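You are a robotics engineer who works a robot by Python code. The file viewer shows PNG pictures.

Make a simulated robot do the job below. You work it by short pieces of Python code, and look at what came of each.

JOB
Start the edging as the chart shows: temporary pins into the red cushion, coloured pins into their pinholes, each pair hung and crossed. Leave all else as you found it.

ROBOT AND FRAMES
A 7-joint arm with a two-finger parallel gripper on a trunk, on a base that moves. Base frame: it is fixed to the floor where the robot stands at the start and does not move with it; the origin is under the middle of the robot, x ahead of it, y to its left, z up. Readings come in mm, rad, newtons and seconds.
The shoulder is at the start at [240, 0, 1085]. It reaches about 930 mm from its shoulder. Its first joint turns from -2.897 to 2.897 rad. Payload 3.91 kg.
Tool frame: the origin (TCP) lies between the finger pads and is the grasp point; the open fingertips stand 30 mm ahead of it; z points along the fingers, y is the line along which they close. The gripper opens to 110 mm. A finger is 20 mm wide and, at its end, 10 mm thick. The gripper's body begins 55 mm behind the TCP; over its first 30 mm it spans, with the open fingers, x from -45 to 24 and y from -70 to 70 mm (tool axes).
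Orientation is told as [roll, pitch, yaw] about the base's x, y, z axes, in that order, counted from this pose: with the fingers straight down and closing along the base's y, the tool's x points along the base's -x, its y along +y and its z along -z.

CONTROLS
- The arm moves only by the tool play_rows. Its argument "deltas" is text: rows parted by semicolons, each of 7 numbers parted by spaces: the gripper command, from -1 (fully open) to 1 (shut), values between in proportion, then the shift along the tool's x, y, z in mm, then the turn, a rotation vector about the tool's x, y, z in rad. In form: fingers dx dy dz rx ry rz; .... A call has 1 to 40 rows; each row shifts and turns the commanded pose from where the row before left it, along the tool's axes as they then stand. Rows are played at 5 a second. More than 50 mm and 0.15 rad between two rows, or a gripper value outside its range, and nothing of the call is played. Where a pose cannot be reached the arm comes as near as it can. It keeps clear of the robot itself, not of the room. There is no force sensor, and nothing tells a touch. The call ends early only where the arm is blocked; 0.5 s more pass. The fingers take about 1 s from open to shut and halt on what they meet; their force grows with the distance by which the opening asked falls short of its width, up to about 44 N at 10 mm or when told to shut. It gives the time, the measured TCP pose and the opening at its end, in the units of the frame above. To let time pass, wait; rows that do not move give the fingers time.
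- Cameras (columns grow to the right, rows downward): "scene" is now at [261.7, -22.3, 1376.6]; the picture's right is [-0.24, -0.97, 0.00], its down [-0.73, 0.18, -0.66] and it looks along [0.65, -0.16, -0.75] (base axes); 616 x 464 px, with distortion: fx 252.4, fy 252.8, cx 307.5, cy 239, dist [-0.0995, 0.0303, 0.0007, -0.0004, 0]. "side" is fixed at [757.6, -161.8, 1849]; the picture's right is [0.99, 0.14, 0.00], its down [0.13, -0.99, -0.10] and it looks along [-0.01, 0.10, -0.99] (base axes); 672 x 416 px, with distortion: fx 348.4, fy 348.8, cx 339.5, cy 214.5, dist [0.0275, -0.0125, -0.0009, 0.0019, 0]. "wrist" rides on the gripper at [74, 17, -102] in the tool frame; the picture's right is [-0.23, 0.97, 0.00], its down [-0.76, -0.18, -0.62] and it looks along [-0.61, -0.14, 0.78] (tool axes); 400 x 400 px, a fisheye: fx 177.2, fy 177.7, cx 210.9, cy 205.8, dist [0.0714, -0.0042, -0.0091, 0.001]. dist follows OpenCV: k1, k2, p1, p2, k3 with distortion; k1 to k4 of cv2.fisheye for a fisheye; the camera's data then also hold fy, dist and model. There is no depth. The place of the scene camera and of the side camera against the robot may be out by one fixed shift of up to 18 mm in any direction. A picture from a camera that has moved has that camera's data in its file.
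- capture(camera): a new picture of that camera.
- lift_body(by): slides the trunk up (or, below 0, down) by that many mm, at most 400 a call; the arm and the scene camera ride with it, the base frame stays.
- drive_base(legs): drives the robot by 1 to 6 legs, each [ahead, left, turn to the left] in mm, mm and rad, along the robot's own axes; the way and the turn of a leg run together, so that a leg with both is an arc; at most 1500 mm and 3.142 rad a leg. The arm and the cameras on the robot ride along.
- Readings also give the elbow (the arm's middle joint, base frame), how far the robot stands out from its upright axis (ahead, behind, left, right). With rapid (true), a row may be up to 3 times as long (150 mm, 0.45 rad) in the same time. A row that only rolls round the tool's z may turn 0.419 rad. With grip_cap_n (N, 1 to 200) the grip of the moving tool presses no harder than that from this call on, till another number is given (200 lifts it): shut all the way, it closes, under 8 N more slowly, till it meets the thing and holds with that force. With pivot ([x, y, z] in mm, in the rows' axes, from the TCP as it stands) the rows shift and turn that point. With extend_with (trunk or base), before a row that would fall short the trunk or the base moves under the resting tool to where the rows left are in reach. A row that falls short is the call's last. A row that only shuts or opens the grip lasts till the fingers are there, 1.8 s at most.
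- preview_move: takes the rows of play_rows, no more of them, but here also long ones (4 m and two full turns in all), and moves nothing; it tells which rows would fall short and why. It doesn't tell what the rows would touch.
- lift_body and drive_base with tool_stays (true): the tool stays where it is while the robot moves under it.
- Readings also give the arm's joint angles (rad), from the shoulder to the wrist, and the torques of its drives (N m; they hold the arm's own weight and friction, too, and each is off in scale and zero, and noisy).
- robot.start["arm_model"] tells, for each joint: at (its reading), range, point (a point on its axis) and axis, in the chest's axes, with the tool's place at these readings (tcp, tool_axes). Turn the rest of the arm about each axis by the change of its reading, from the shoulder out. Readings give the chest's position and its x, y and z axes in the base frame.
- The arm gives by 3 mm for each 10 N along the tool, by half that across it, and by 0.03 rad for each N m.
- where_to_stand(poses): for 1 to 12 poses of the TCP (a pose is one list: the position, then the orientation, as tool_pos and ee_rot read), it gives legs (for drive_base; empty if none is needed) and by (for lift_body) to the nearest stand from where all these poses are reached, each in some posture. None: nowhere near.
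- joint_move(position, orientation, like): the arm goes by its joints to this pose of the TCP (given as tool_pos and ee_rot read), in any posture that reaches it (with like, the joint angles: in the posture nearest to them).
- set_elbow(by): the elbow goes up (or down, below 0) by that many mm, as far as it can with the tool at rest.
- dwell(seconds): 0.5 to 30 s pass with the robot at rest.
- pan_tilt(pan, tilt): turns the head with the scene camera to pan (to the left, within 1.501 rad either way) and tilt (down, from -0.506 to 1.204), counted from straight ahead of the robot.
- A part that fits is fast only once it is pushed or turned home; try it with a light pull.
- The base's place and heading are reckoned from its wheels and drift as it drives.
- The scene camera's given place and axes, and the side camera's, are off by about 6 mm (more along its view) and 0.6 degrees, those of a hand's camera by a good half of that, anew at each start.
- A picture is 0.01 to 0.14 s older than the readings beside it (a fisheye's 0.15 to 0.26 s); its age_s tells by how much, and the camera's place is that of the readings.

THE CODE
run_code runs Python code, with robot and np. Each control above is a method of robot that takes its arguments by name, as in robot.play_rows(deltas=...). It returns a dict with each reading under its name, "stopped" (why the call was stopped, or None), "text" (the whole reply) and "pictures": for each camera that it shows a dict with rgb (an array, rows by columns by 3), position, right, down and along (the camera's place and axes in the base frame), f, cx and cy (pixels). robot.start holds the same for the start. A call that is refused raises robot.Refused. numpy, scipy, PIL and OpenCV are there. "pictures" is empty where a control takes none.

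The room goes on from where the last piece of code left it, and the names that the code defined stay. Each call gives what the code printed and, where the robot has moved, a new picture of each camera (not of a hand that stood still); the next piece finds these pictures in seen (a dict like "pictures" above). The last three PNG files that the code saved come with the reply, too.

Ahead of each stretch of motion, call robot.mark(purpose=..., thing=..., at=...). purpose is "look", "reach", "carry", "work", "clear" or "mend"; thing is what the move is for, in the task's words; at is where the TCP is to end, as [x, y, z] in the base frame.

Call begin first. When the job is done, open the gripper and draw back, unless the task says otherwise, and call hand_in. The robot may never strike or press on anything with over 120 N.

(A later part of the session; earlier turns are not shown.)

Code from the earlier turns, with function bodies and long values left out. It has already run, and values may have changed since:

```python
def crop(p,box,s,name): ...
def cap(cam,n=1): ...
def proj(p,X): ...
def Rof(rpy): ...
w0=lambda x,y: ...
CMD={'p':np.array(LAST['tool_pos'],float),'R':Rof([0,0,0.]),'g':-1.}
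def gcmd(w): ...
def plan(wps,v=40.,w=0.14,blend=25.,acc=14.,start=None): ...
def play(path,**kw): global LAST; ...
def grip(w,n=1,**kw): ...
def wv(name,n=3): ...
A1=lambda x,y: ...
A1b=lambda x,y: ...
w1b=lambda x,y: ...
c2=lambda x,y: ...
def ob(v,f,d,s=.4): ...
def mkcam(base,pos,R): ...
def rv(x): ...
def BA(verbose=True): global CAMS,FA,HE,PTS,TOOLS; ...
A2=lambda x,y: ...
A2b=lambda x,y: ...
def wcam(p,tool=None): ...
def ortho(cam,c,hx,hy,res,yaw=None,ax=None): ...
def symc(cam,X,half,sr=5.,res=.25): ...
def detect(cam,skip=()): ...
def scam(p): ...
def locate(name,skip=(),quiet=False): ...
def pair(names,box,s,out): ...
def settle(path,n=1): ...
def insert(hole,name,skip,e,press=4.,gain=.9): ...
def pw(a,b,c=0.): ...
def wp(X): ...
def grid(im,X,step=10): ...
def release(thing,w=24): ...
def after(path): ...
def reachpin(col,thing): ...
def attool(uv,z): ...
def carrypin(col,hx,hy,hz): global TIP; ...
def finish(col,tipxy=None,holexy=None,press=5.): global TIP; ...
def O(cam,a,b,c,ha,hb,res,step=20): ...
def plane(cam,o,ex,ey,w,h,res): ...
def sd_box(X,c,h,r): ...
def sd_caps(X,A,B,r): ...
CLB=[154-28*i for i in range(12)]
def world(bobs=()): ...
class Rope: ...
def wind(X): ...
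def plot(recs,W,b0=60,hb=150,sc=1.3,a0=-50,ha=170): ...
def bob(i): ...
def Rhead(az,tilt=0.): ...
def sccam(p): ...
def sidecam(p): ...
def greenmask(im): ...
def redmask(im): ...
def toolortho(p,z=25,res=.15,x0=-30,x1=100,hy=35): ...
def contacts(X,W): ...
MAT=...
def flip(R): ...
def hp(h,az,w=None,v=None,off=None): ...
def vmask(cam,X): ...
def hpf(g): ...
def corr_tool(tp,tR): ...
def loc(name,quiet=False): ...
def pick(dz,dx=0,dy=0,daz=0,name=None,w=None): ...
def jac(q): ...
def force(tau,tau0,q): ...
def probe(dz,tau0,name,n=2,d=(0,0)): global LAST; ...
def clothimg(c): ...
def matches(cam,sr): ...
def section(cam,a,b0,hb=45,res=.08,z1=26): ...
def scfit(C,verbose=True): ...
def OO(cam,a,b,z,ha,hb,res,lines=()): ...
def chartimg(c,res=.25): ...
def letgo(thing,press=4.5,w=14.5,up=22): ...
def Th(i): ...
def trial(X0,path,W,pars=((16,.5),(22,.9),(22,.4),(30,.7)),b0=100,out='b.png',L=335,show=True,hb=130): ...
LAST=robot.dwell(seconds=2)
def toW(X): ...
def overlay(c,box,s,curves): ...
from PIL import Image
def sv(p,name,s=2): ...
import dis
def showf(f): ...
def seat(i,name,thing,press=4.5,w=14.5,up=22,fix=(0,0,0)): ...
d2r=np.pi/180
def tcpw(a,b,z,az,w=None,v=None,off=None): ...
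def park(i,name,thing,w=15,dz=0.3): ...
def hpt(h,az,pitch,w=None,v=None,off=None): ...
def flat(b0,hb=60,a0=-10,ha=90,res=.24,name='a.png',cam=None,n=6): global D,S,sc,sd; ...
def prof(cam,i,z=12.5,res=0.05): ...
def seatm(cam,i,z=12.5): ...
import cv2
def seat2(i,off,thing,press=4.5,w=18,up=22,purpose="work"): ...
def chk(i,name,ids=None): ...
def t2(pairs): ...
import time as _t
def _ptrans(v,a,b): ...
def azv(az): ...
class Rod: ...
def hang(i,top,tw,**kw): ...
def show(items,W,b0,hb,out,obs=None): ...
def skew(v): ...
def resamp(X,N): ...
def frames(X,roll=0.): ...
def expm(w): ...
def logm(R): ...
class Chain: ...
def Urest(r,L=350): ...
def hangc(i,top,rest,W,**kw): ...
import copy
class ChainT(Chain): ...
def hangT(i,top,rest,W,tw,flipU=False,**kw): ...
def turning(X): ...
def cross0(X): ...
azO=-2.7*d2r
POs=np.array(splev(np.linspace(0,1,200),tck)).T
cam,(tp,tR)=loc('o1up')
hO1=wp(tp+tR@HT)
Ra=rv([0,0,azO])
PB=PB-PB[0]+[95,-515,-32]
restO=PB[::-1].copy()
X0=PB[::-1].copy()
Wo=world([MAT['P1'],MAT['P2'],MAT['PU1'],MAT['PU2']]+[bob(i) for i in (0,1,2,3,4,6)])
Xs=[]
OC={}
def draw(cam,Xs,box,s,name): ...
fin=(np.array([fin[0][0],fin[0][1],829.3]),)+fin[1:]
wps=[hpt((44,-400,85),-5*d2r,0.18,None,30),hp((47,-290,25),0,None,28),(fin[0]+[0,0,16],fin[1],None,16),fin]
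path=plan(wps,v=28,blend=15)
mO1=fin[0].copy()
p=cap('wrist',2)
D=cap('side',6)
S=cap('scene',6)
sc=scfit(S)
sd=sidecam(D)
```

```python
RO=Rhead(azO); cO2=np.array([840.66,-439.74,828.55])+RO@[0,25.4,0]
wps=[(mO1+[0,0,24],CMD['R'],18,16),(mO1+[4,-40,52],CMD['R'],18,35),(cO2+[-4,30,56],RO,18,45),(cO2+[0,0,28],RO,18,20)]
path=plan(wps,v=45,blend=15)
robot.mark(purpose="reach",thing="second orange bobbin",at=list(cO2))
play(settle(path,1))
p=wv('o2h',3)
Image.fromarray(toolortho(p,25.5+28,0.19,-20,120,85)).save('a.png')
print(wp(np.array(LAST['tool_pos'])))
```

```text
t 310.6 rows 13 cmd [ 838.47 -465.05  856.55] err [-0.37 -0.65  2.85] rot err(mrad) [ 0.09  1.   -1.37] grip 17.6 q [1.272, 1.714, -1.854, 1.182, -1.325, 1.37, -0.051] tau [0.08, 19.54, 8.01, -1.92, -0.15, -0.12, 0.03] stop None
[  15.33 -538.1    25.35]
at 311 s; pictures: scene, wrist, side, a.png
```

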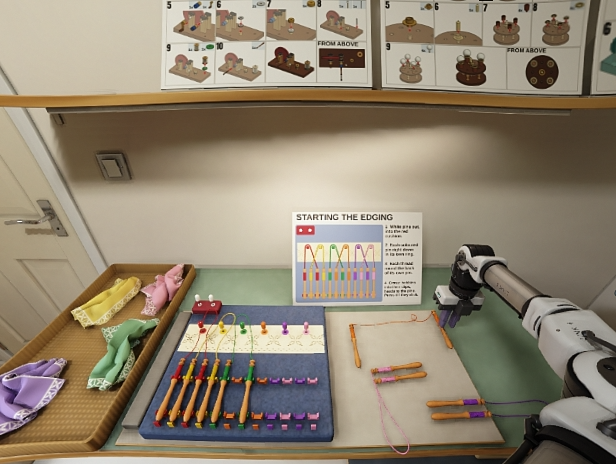

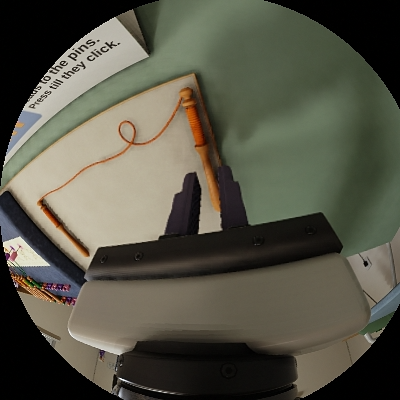

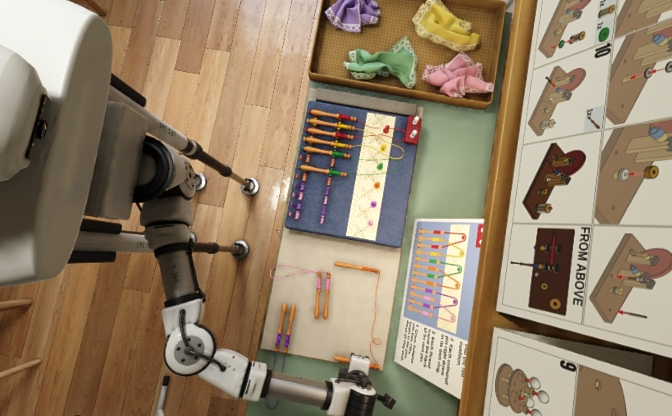

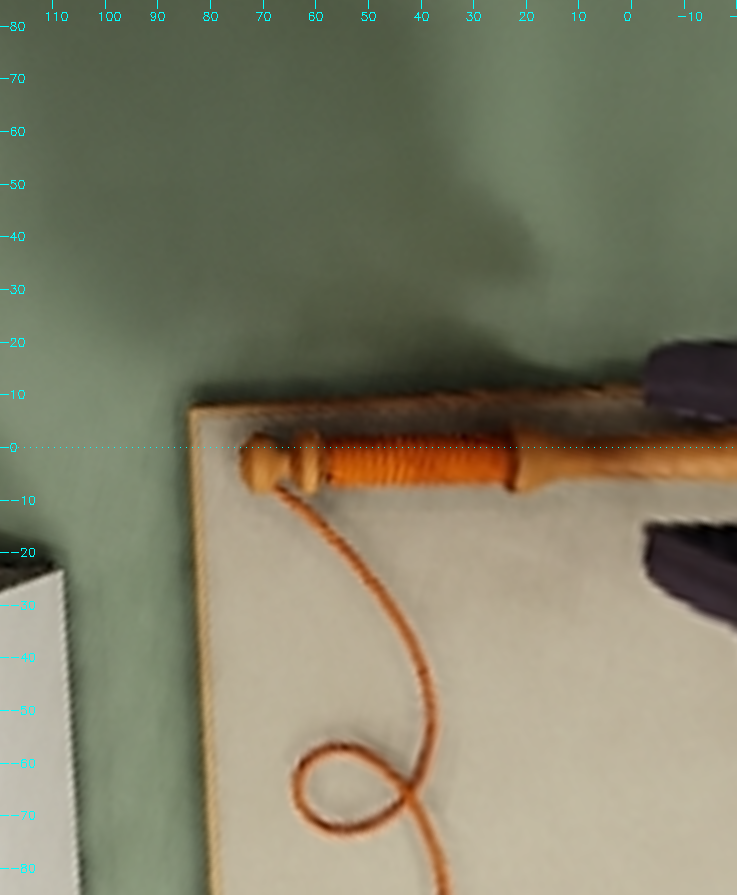

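```python
pick(28.3,dx=-1.5,dy=-1.9,daz=0.017,name='o2g',w=None)
print(wp(np.array(LAST['tool_pos'])))
XO=np.array([(50,-272,-32),(54,-300,-37),(57,-370,-37),(60,-440,-37),(64,-468,-35),(74,-479,-36),(86,-474,-37),(84,-463,-37),(72,-461,-37),(63,-472,-37),(61,-490,-37),(72,-515,-37),(96,-539,-32)],float)
restO1=restO[::-1].copy()
Wo=world([MAT['P1'],MAT['P2'],((50,-272,-32),(-85,-272,-32))]+[bob(i) for i in (3,4,6)])
def show2(items,W,b0,hb,out,per=2,a0=-10,ha=150,sc=1.15):
    ims=[]
    for lab,rec in items:
        im=np.array(plot(rec,W,b0=b0,hb=hb,sc=sc,a0=a0,ha=ha)); cv2.putText(im,lab,(3,14),0,0.45,(0,0,0),1); ims.append(im)
    rows=[np.hstack(ims[i:i+per]) for i in range(0,len(ims),per)]
    wmax=max(r.shape[1] for r in rows); rows=[np.pad(r,((0,0),(0,wmax-r.shape[1]),(0,0)),constant_values=255) for r in rows]
    Image.fromarray(np.vstack(rows)).save(out)
pO=[(92,-520,30),(70,-420,170),(58,-270,262),(-10,-195,225),(-58,-125,145),(-85,-52,60),(-91.6,-41.7,32),(-91.6,-41.7,12.5)]
items=[]
for ell,k0 in ((30,1.0),(20,1.0),(30,0.0),(20,0.0)):
    C=Chain(XO,restO1,ell=ell,L=342,k0=k0); C.move([XO[-1]]*2,Wo); rec=[C.X.copy()]; C.move(pO,Wo,rec=rec,ds=5); items.append((f'{ell} {k0}',rec))
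show2(items,Wo,-280,290,'b.png')
```

```text
t 313.5 rows 6 cmd [ 837.14 -463.02  828.25] err [-1.94 -0.08  2.95] rot err(mrad) [ 0.22  2.99 -4.37] grip 8.1 q [1.276, 1.679, -1.878, 1.197, -1.353, 1.33, -0.049] tau [0.0, 19.29, 8.42, -2.12, -0.07, -0.05, -0.02] stop None
[  12.33 -535.62   -2.85]
at 314 s; pictures: scene, wrist, side, a.png, b.png
```

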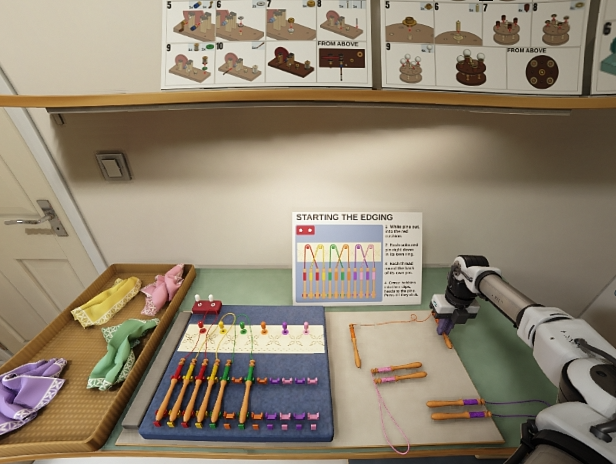

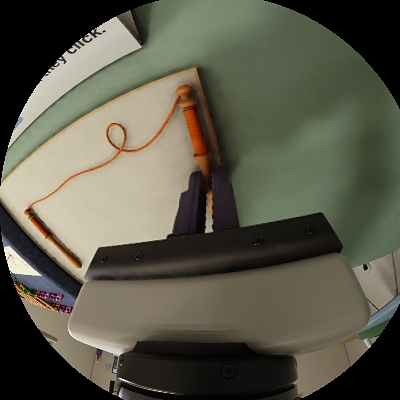

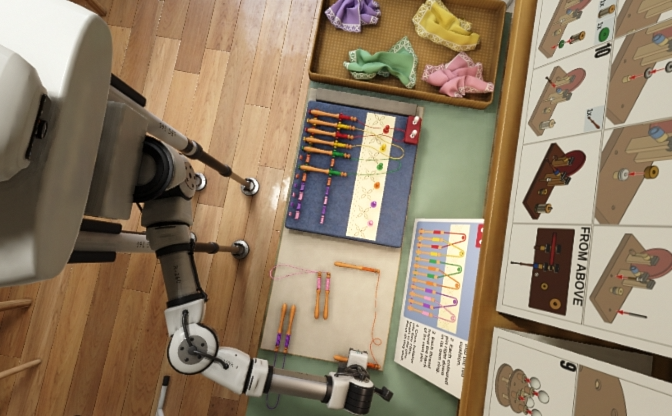

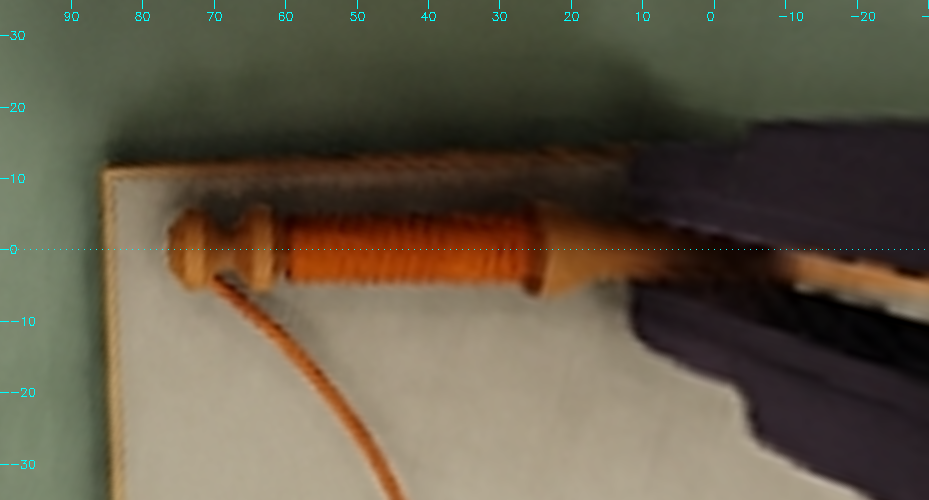

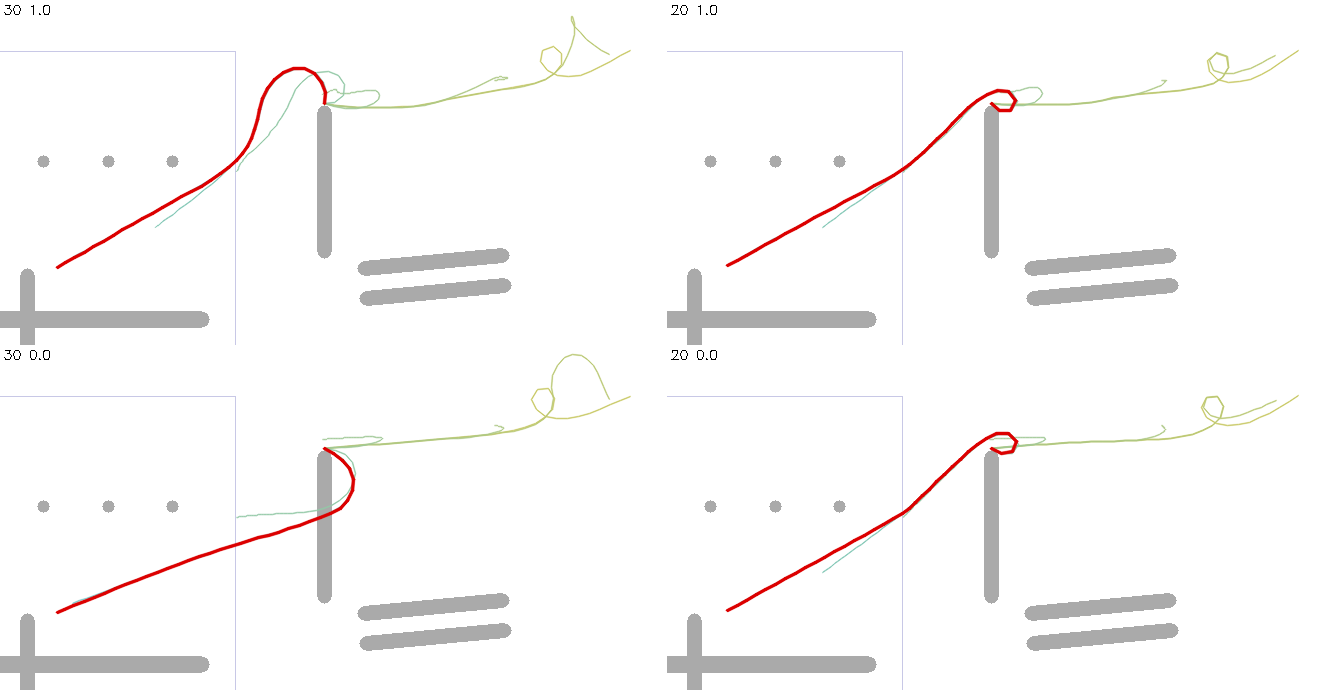

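```python
HT=np.array([76.4,0,28.0]); OFF=np.array([3.5,0.5,1.5])
h=Th(7); c=CMD['p']
wps=[(c+[0,0,35],CMD['R'],None,20),hp((80,-420,165),0,None,35),hp((78,-275,255),0,None,30),hp((36,-212,243),0,None,26),hp((-28,-180,195),0,None,28),hp((-62,-118,135),0,None,28),hp((-86,-52,58),0,None,24),hp((h[0],h[1],h[2]+20),0,None,14,off=np.array([5.2,-0.2,3.0]))]
path=plan(wps,v=30,blend=22)
print(len(path), max(p[0][0] for p in path))
robot.mark(purpose="carry",thing="orange bobbin to its right-hand clip",at=list(wps[-1][0]-[0,0,20]))
play(settle(path,1))
p=wv('o7h'); cam,(tp,tR)=loc('o7h')
print(wp(tp+tR@HT),h)
Image.fromarray(toolortho(p,24.5)).save('a.png')
D=cap('side',6); S=cap('scene',6); sc=scfit(S); sd=sidecam(D)
Image.fromarray(np.hstack([np.asarray(O(c,-10,-180,-15,120,150,.42)) for c in (sc,sd)])).save('b.png')
for j in (4,6): print(j,seatm(cam,j)[0])
```

```text
31 837.1413972811167
t 320.2 rows 32 cmd [669.11  37.69 891.55] err [-2.71  2.11  2.95] rot err(mrad) [0.   0.   1.51] grip 8.1 q [0.918, 1.81, -1.618, 2.407, -1.443, 1.363, 1.506] tau [0.6, 10.11, 7.57, -1.7, -0.04, -0.05, -0.05] stop None
o7h n 24 corr [-0.38 -0.49 -1.49  1.2   1.2  -2.03] rms 0.08 tcp(pillow) [-169.87  -41.92   58.96] rot-cmd [ 1.2   1.2  -0.52] act-cmd [ 3.33 -0.34  1.46]
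[-93.5  -41.92  30.87] [-91.6 -41.7  12.5]
scene fit 5 [ 0.52  0.07 -0.7   0.12  0.35 -0.43] 0.040721309469307104
4 {'groove': np.float64(-100.23), 'head_b': np.float64(-0.55), 'body_b': np.float64(-0.13)}
6 {'groove': np.float64(-100.02), 'head_b': np.float64(0.22), 'body_b': np.float64(-0.2)}
at 320 s; pictures: scene, wrist, side, a.png, b.png
```

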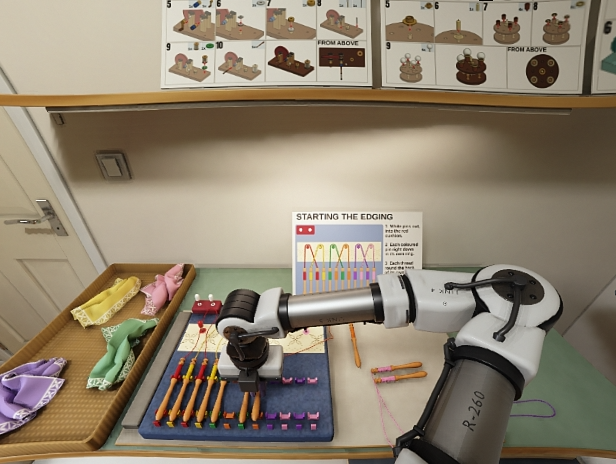

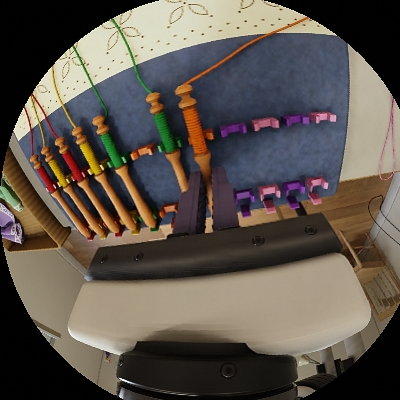

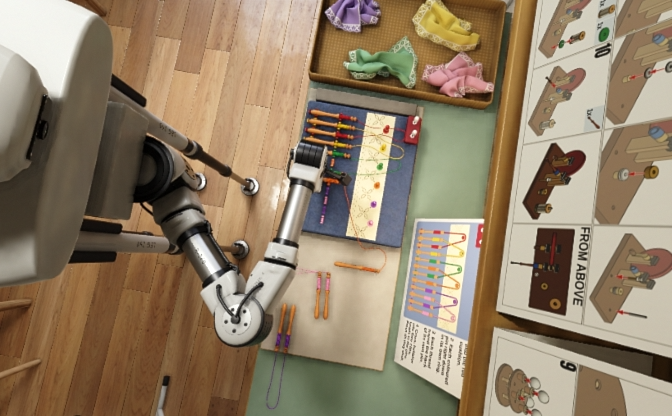

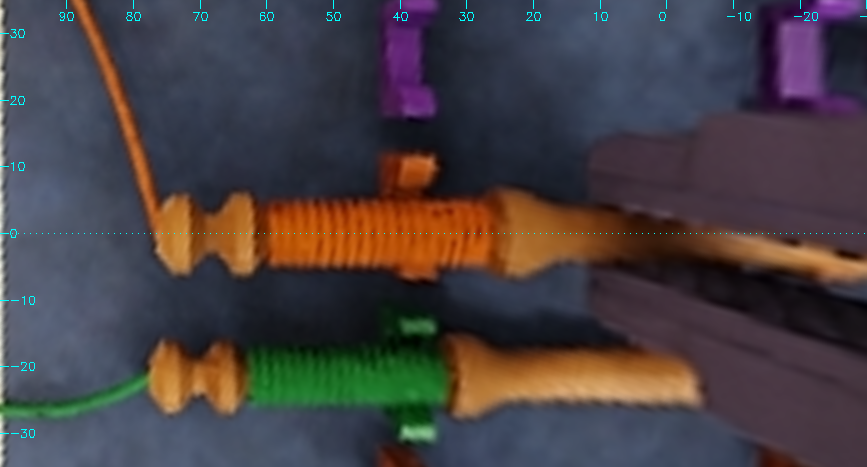

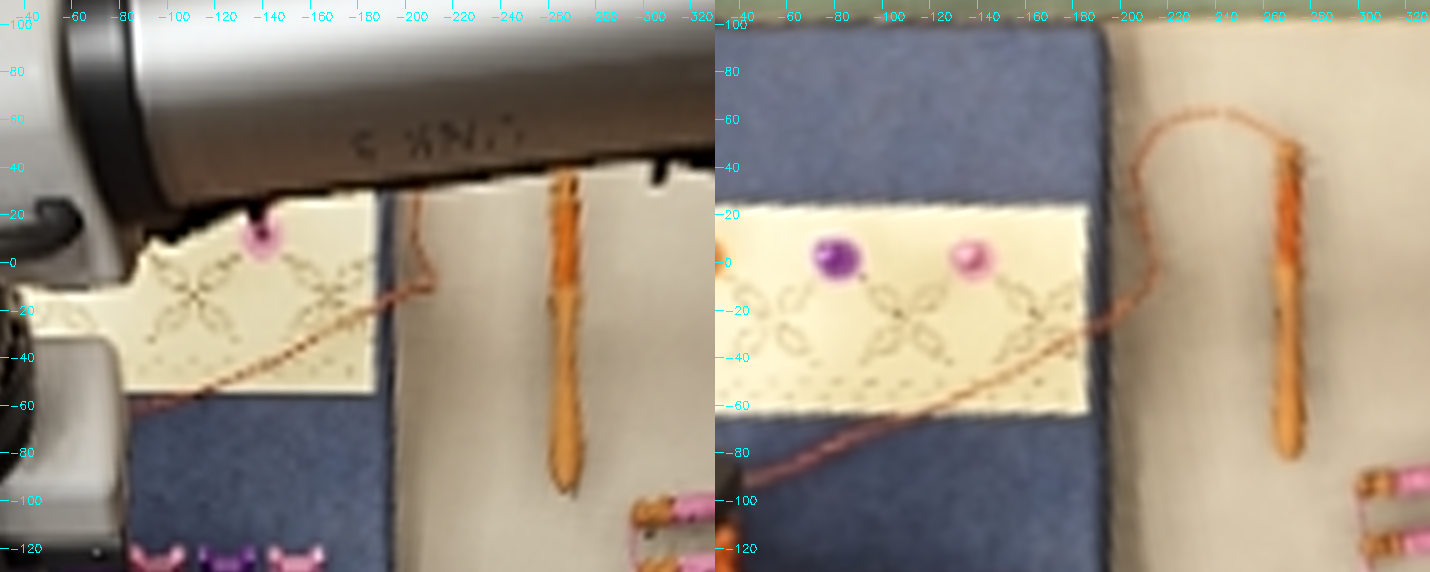

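```python
HT=np.array([76.5,-0.2,28.3])
seat2(7,np.array([3.7,-0.2,1.6]),'orange bobbin')
cam=chk(7,'o7s',[4,6,7])
```

```text
shift [  1.39  -0.2  -18.3 ]
t 321.3 rows 5 cmd [670.51  37.49 868.75] err [-3.71 -0.19  7.05] rot err(mrad) [ 1.04  0.96 -3.49] grip 8.1 q [0.904, 1.789, -1.674, 2.402, -1.496, 1.34, 1.513] tau [-0.93, 8.56, 3.14, -0.35, -0.15, -0.35, 0.01] stop None
t 322.7 rows 5 cmd [670.51  37.49 895.25] err [-1.71  0.01  1.05] rot err(mrad) [ 1.04  0.96 -0.49] grip 17.8 q [0.923, 1.815, -1.611, 2.402, -1.433, 1.363, 1.496] tau [-0.48, 10.46, 7.23, -1.74, -0.03, 0.03, -0.01] stop None
o7s n 24 corr [-0.06  0.19 -3.99  0.93  0.51  0.5 ] rms 0.06 tcp(pillow) [-167.08  -43.43   58.26] rot-cmd [1.97 1.48 0.01] act-cmd [ 4.66 -1.77 -2.94]
4 {'groove': -100.11, 'head_b': -0.48, 'body_b': 0.06}
6 {'groove': -100.03, 'head_b': 0.19, 'body_b': -0.01}
7 {'groove': -100.06, 'head_b': 0.07, 'body_b': 0.5}
at 323 s; pictures: scene, wrist, side, a.png
```

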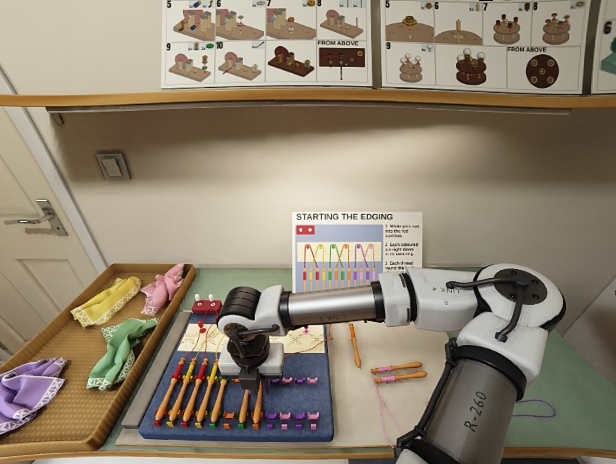

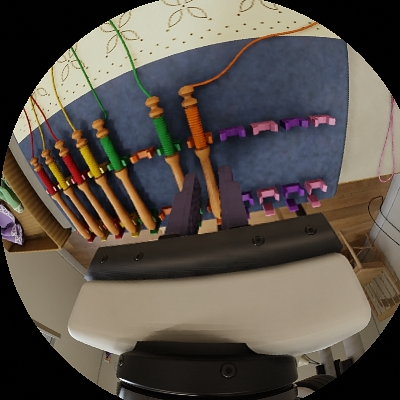

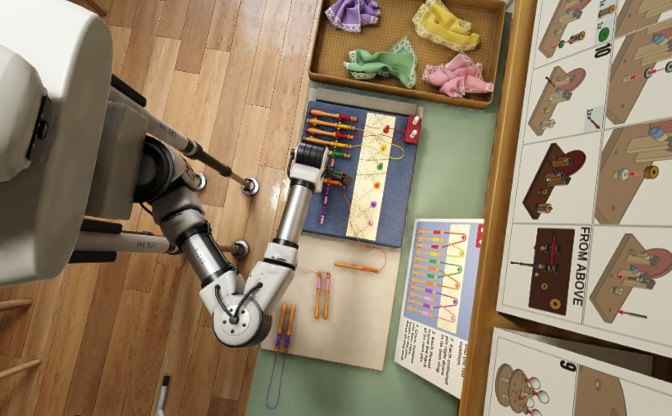

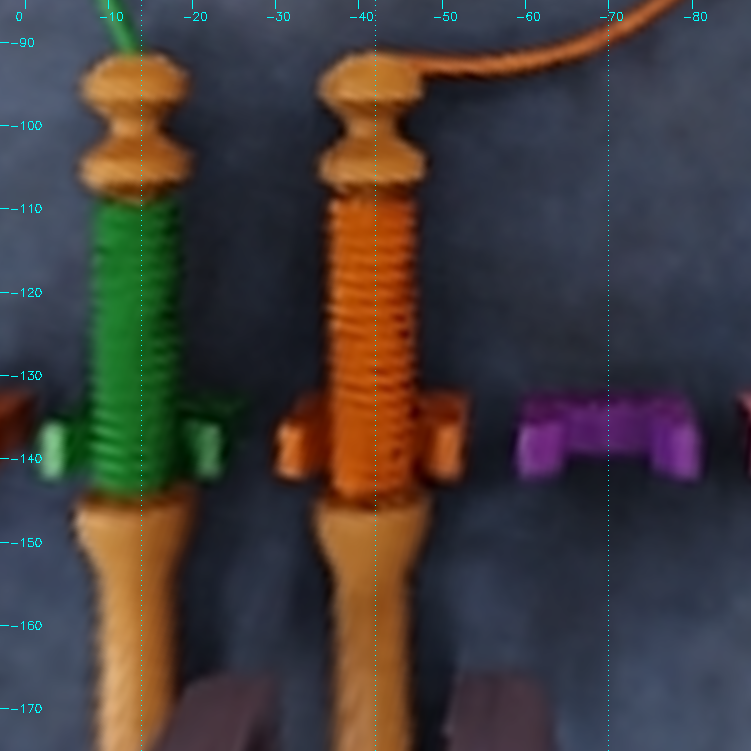

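```python
R0=Rhead(0)
wps=[tcpw(-160,-60,92,0,18,28),tcpw(-90,-210,100,0,18,45),(mO1+[-5,8,62],R0,18,35),(mO1+[0,0,28],R0,18,20)]
path=plan(wps,v=42,blend=22)
robot.mark(purpose="reach",thing="resting orange bobbin",at=list(mO1))
play(settle(path,1))
p=wv('o1h2',3)
Image.fromarray(toolortho(p,25.5+28,0.16,-30,110,45)).save('a.png')
print(wp(np.array(LAST['tool_pos'])))
D=cap('side',6); S=cap('scene',6); sc=scfit(S); sd=sidecam(D)
Image.fromarray(np.hstack([np.asarray(O(c,-10,-130,0,120,150,.42)) for c in (sc,sd)])).save('b.png')
```

```text
t 331.2 rows 40 cmd [ 774.93 -167.19  908.65] err [-2.93  2.09  0.85] rot err(mrad) [  -0.44   -1.48 3099.19] grip 17.8 q [1.293, 1.646, -1.545, 2.053, -1.491, 1.56, -0.503] tau [-0.14, 13.23, 9.36, -1.05, -0.05, -0.09, -0.05] stop None
t 334.0 rows 13 cmd [ 803.71 -199.11  857.3 ] err [-2.81  1.41 -0.4 ] rot err(mrad) [   1.64    4.62 3101.  ] grip 17.8 q [1.272, 1.627, -1.665, 1.923, -1.552, 1.466, 0.686] tau [0.56, 13.92, 9.56, -0.27, -0.17, -0.09, 0.02] stop None
[ -32.32 -271.76   22.85]
scene fit 8 [-0.22  0.1   0.12  0.11 -0.46 -0.64] 0.024580050132948613
at 334 s; pictures: scene, wrist, side, a.png, b.png
```

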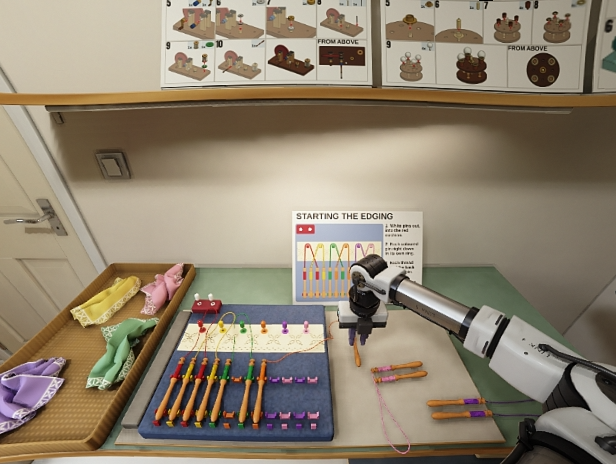

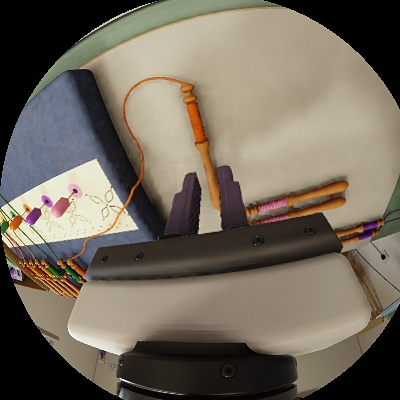

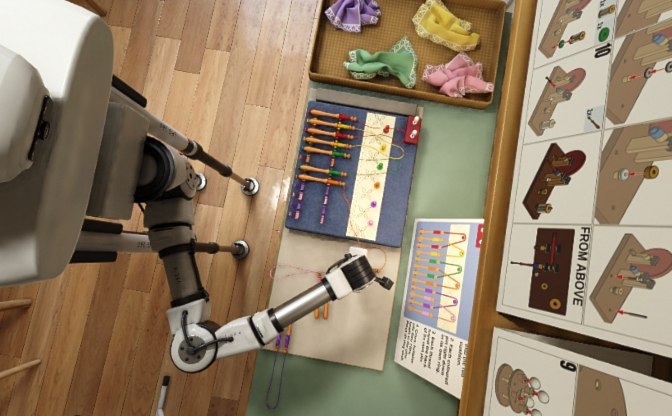

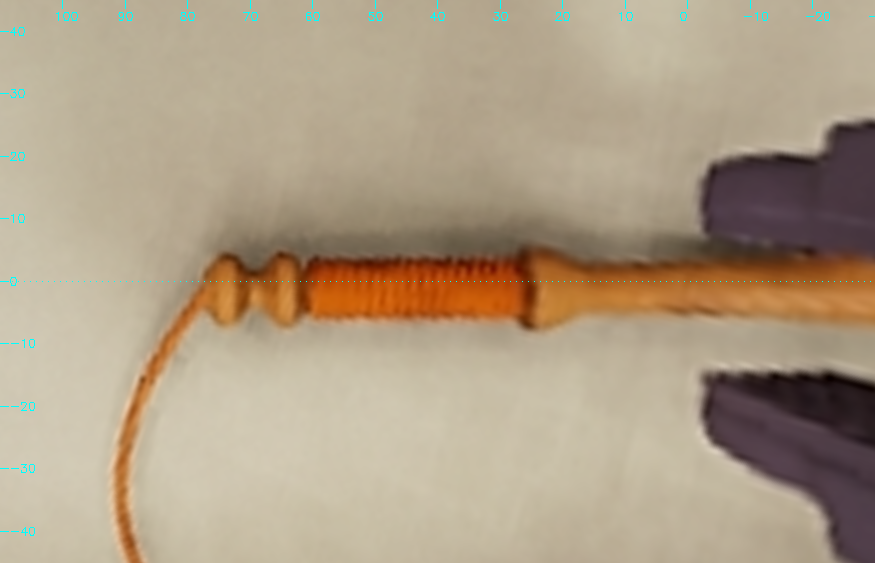

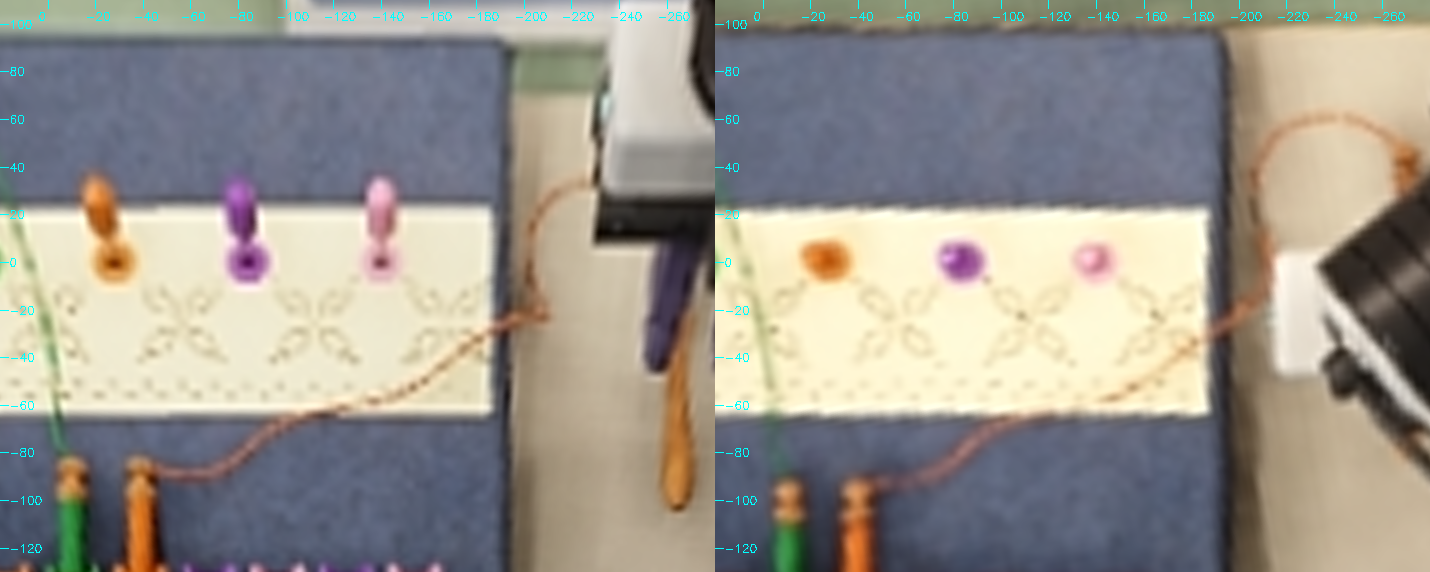

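```python
R0=np.diag([-1.,1.,-1.])
print(Rhead(0))
import types
names=['plan','settle','play','prev','hp','pick','letgo','cap','wv','loc','toolortho','O','OO','crop','Rhead','Th','Rof','mkrows','gcmd','pw','wp','proj','ray','scfit','sidecam','sccam','ortho','grid','matches','wcam','corr_tool','mkcam','rv','world','wind','plot','bob']
def gl(co):
    s={i.argval for i in dis.get_instructions(co) if i.opname=='LOAD_GLOBAL'}
    for c_ in co.co_consts:
        if isinstance(c_,types.CodeType): s|=gl(c_)
    return s
G_=set()
for nm in names:
    if nm in globals(): G_|=gl(globals()[nm].__code__)
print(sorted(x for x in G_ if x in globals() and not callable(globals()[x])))
print(Rof(LAST['ee_rot']), CMD['R'])
cam,(tp,tR)=loc('o1h2')
S=cap('scene',6); crop(S,(150,295,340,440),6,'a.png')
```

```text
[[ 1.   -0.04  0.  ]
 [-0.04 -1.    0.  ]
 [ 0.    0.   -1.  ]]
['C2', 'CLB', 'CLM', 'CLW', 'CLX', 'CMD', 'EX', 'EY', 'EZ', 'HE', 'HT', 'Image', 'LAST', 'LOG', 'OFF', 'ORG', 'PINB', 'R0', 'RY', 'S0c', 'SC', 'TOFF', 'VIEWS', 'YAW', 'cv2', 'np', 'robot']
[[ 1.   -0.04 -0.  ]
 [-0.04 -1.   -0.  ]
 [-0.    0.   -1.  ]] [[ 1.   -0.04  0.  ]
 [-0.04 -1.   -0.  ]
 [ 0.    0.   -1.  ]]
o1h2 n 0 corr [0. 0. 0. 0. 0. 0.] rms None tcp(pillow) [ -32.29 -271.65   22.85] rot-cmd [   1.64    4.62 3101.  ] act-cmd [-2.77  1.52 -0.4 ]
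at 334 s; pictures: a.png
```

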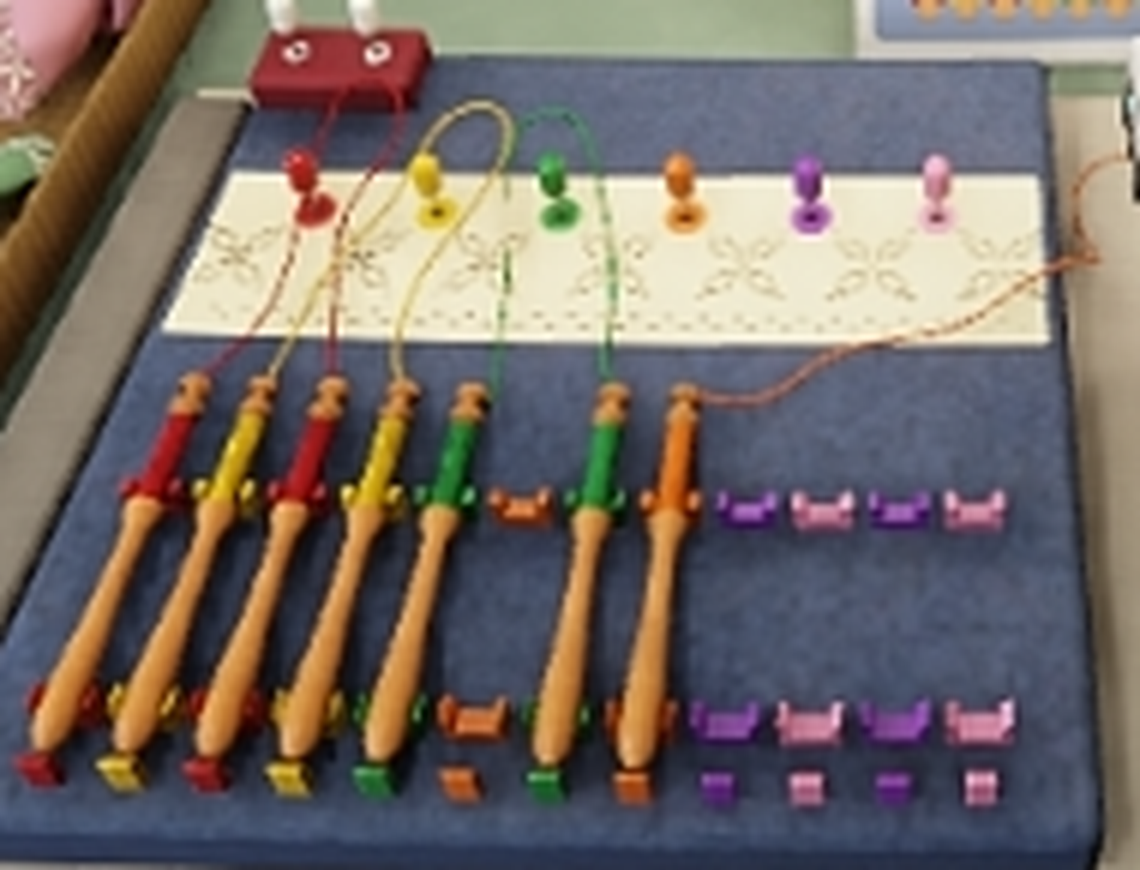

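```python
from scipy.spatial.transform import Rotation as _Ro
def run(path,maxrot=0.3,**kw):
    Rs=[CMD['R']]+[q[1] for q in path]
    tot=sum(np.linalg.norm(_Ro.from_matrix(a.T@b).as_rotvec()) for a,b in zip(Rs[:-1],Rs[1:]))
    assert tot<=maxrot, tot
    assert np.allclose(R0,np.diag([-1,1,-1]))
    return play(path,**kw)
pick(27.2,dx=1.4,dy=-1.0,daz=0,name='o1g2')
HT=np.array([76.2,-0.2,28.0]); OFF=np.array([4.3,0,1.0])
c=CMD['p']
wps=[(c+[0,0,40],CMD['R'],None,20),hp((12,-238,140),0,None,32),hp((-44,-130,250),0,None,30),hp((-55,-42,298),0,None,20)]
path=plan(wps,v=30,blend=25)
print(len(path))
robot.mark(purpose="carry",thing="orange thread round the back of the orange pin",at=list(wps[-1][0]))
run(settle(path,2))
```

```text
t 336.5 rows 5 cmd [ 805.14 -198.16  830.1 ] err [-3.44  1.26  0.1 ] rot err(mrad) [-2.96  1.12 -1.49] grip 8.1 q [1.26, 1.595, -1.712, 1.909, -1.597, 1.431, 0.688] tau [0.05, 14.04, 9.62, -0.22, -0.06, -0.02, -0.02] stop None
19
t 340.8 rows 21 cmd [ 706.77   35.55 1159.05] err [-1.97  2.65  1.25] rot err(mrad) [-4.96  1.2  -1.49] grip 8.0 q [0.911, 2.042, -1.065, 1.967, -0.927, 1.801, 1.293] tau [0.49, 9.85, 7.35, -4.38, -0.09, -0.09, -0.05] stop None
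at 341 s; pictures: scene, wrist, side, a.png
```

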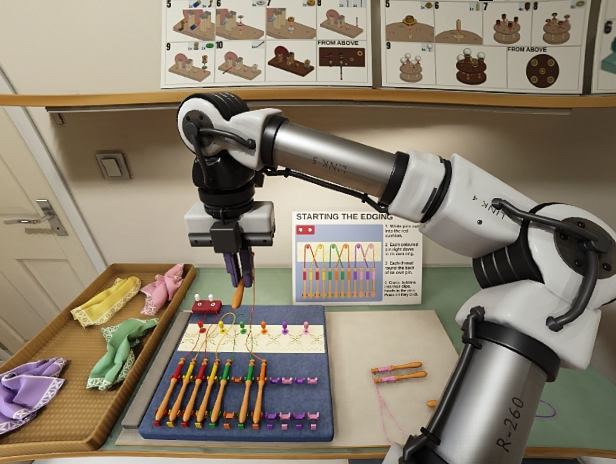

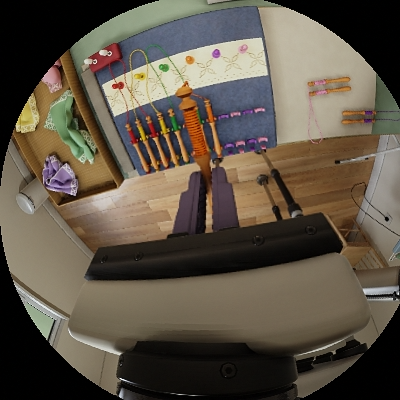

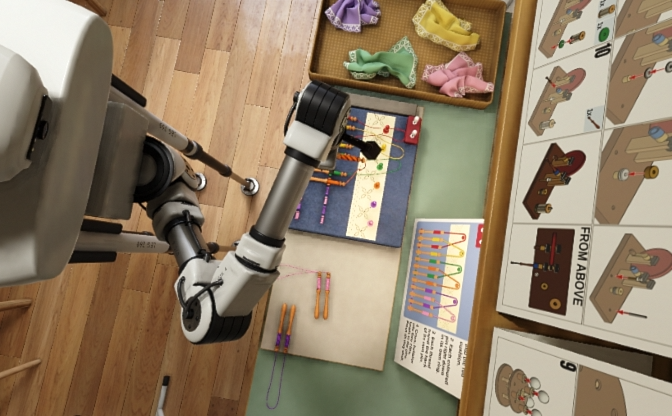

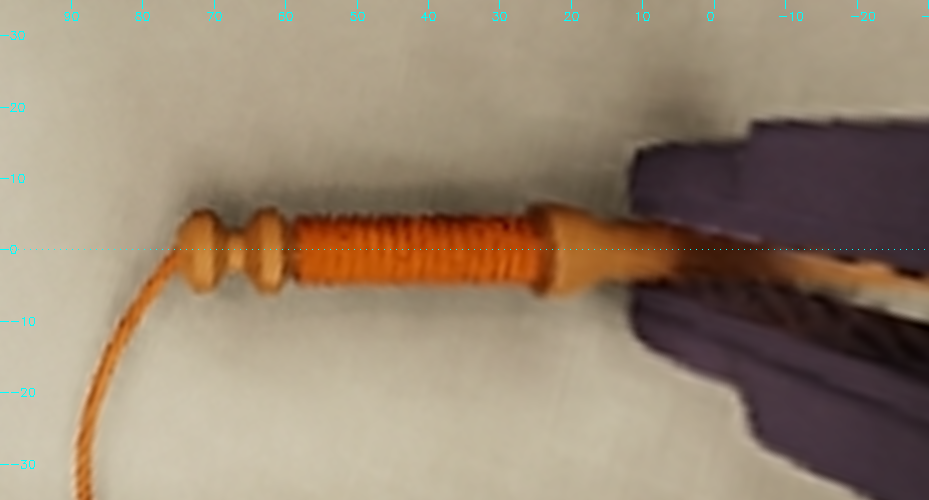

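```python
Wv=wv('o1top',3); S=cap('scene',3); D=cap('side',3)
cam,(tp,tR)=loc('o1top'); sc=scfit(S); sd=sidecam(D)
top=wp(tp+tR@HT); print(top)
Wo=world([bob(i) for i in (3,4,6,7)])
Xs=[]
for rest,k0,ell in ((restO,1.0,30),(restO,0.0,30),(Urest(14),1.0,30),(restO,1.0,20)):
    C=Chain([(-91.6,-41.7,12.5),(-80,-75,5),(-60,-75,30),(-55,-55,100),tuple(top)],rest,ell=ell,k0=k0,L=345); C.move([tuple(top)]*8,Wo); Xs.append(C.X.copy())
draw(sc,Xs,(230,240,300,380),7,'a.png'); draw(cam,Xs,(165,55,245,125),12,'b.png'); draw(sd,Xs,(325,140,385,205),14,'c.png')
```

```text
o1top n 34 corr [ 0.29  1.41 -1.33  0.37  0.57 -0.36] rms 0.06 tcp(pillow) [-130.83  -40.1   324.92] rot-cmd [-4.58  1.77 -1.84] act-cmd [ 4.75  2.08 -0.08]
scene fit 7 [ 0.03  0.06 -0.07  0.09 -0.06 -0.45] 0.024791599432095704
[-54.68 -40.17 296.8 ]
at 344 s; pictures: a.png, b.png, c.png
```

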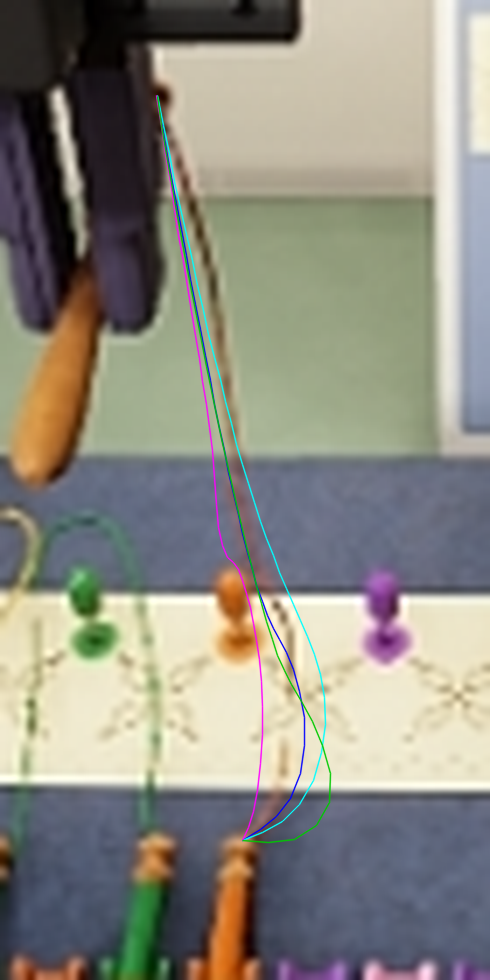

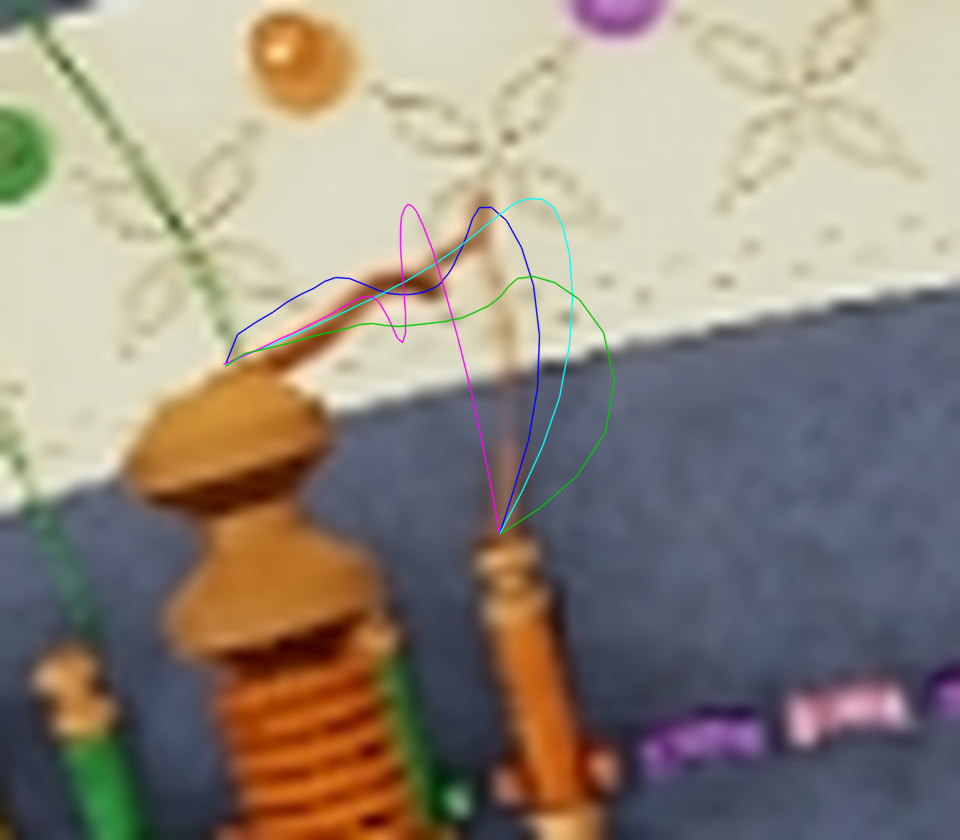

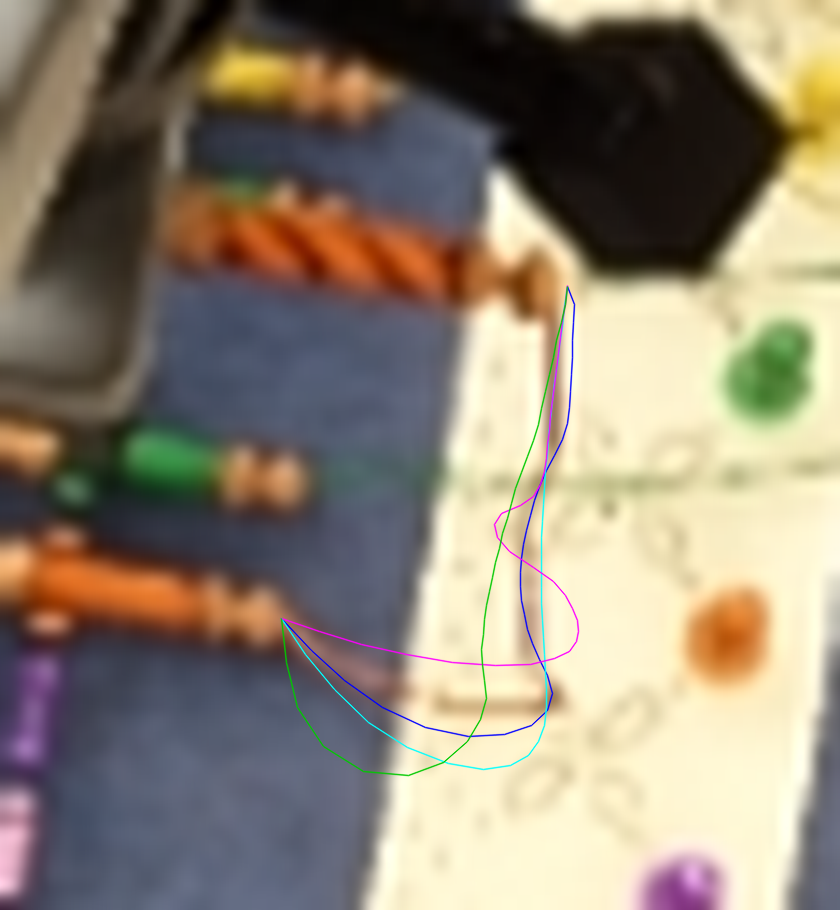

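```python
def variants(i,topp,rest,W,specs,X=None):
    out=[]
    for ell,mu,ke,tw in specs:
        b=CLB[i]; X_=X if X is not None else [(-91.6,b+.3,12.5),(-65,b-12,10),(-40,b-12,35),(-48,b-4,100),tuple(topp)]
        C=ChainT(X_,rest,ke=ke,ell=ell,mu=mu,L=345); C.tau=np.zeros(2); C.move([tuple(topp)]*2,W)
        if tw: C.addtw(tw,W)
        C.move([tuple(topp)]*4,W); out.append(C)
    return out
specsO=((30,0.8,0.0,0),(30,0.5,0.02,-1.5),(30,0.9,0.02,0.5),(34,0.8,0.02,-0.5),(26,0.8,0.02,-2.5))
VO=variants(7,top,restO,Wo,specsO)
draw(cam,[C.X for C in VO],(165,55,245,125),12,'b.png')
def test(V,cands,W,b0,ds=4,out='a.png',hb=105):
    items=[]; t0=_t.time(); fin={}
    for nm,pp in cands.items():
        fin[nm]=[]
        for C in V:
            C=copy.deepcopy(C); rec=[C.X.copy()]; C.move(pp,W,rec=rec,ds=ds); fin[nm].append(C)
            items.append((f'{nm} t{turning(C.X):.0f} z{C.X[6:-8,2].max():.0f} {cross0(C.X)}',rec))
        print(nm,[(''.join(map(str,wind(C.X))),int(turning(C.X))) for C in fin[nm]])
    print(round(_t.time()-t0)); show(items,W,b0,hb,out); return fin
eO=[(-91.6,14.3,32),(-91.6,14.3,12.5)]
cands={
'A':[(8,-58,250),(42,-58,182),(31,10,152),(-12,29,100),(-60,25,55)]+eO,
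'B':[(20,-55,255),(68,-55,210),(85,-15,180),(55,25,155),(-5,25,125),(-40,15,85),(-70,14,48)]+eO,
'C':[(15,-52,258),(60,-50,215),(66,-15,190),(30,15,170),(-20,15,135),(-50,12,85),(-75,14,48)]+eO,
}
fin=test(VO,cands,Wo,-28)
```

```text
A [('001000', 238), ('000100', -125), ('001000', 213), ('000110', 207), ('001100', -146)]
B [('001100', 218), ('000110', 221), ('000100', 185), ('001100', 197), ('000110', 257)]
C [('001100', 100), ('000110', 293), ('000100', 100), ('000100', 295), ('000110', 266)]
34
at 344 s; pictures: b.png, a.png
```

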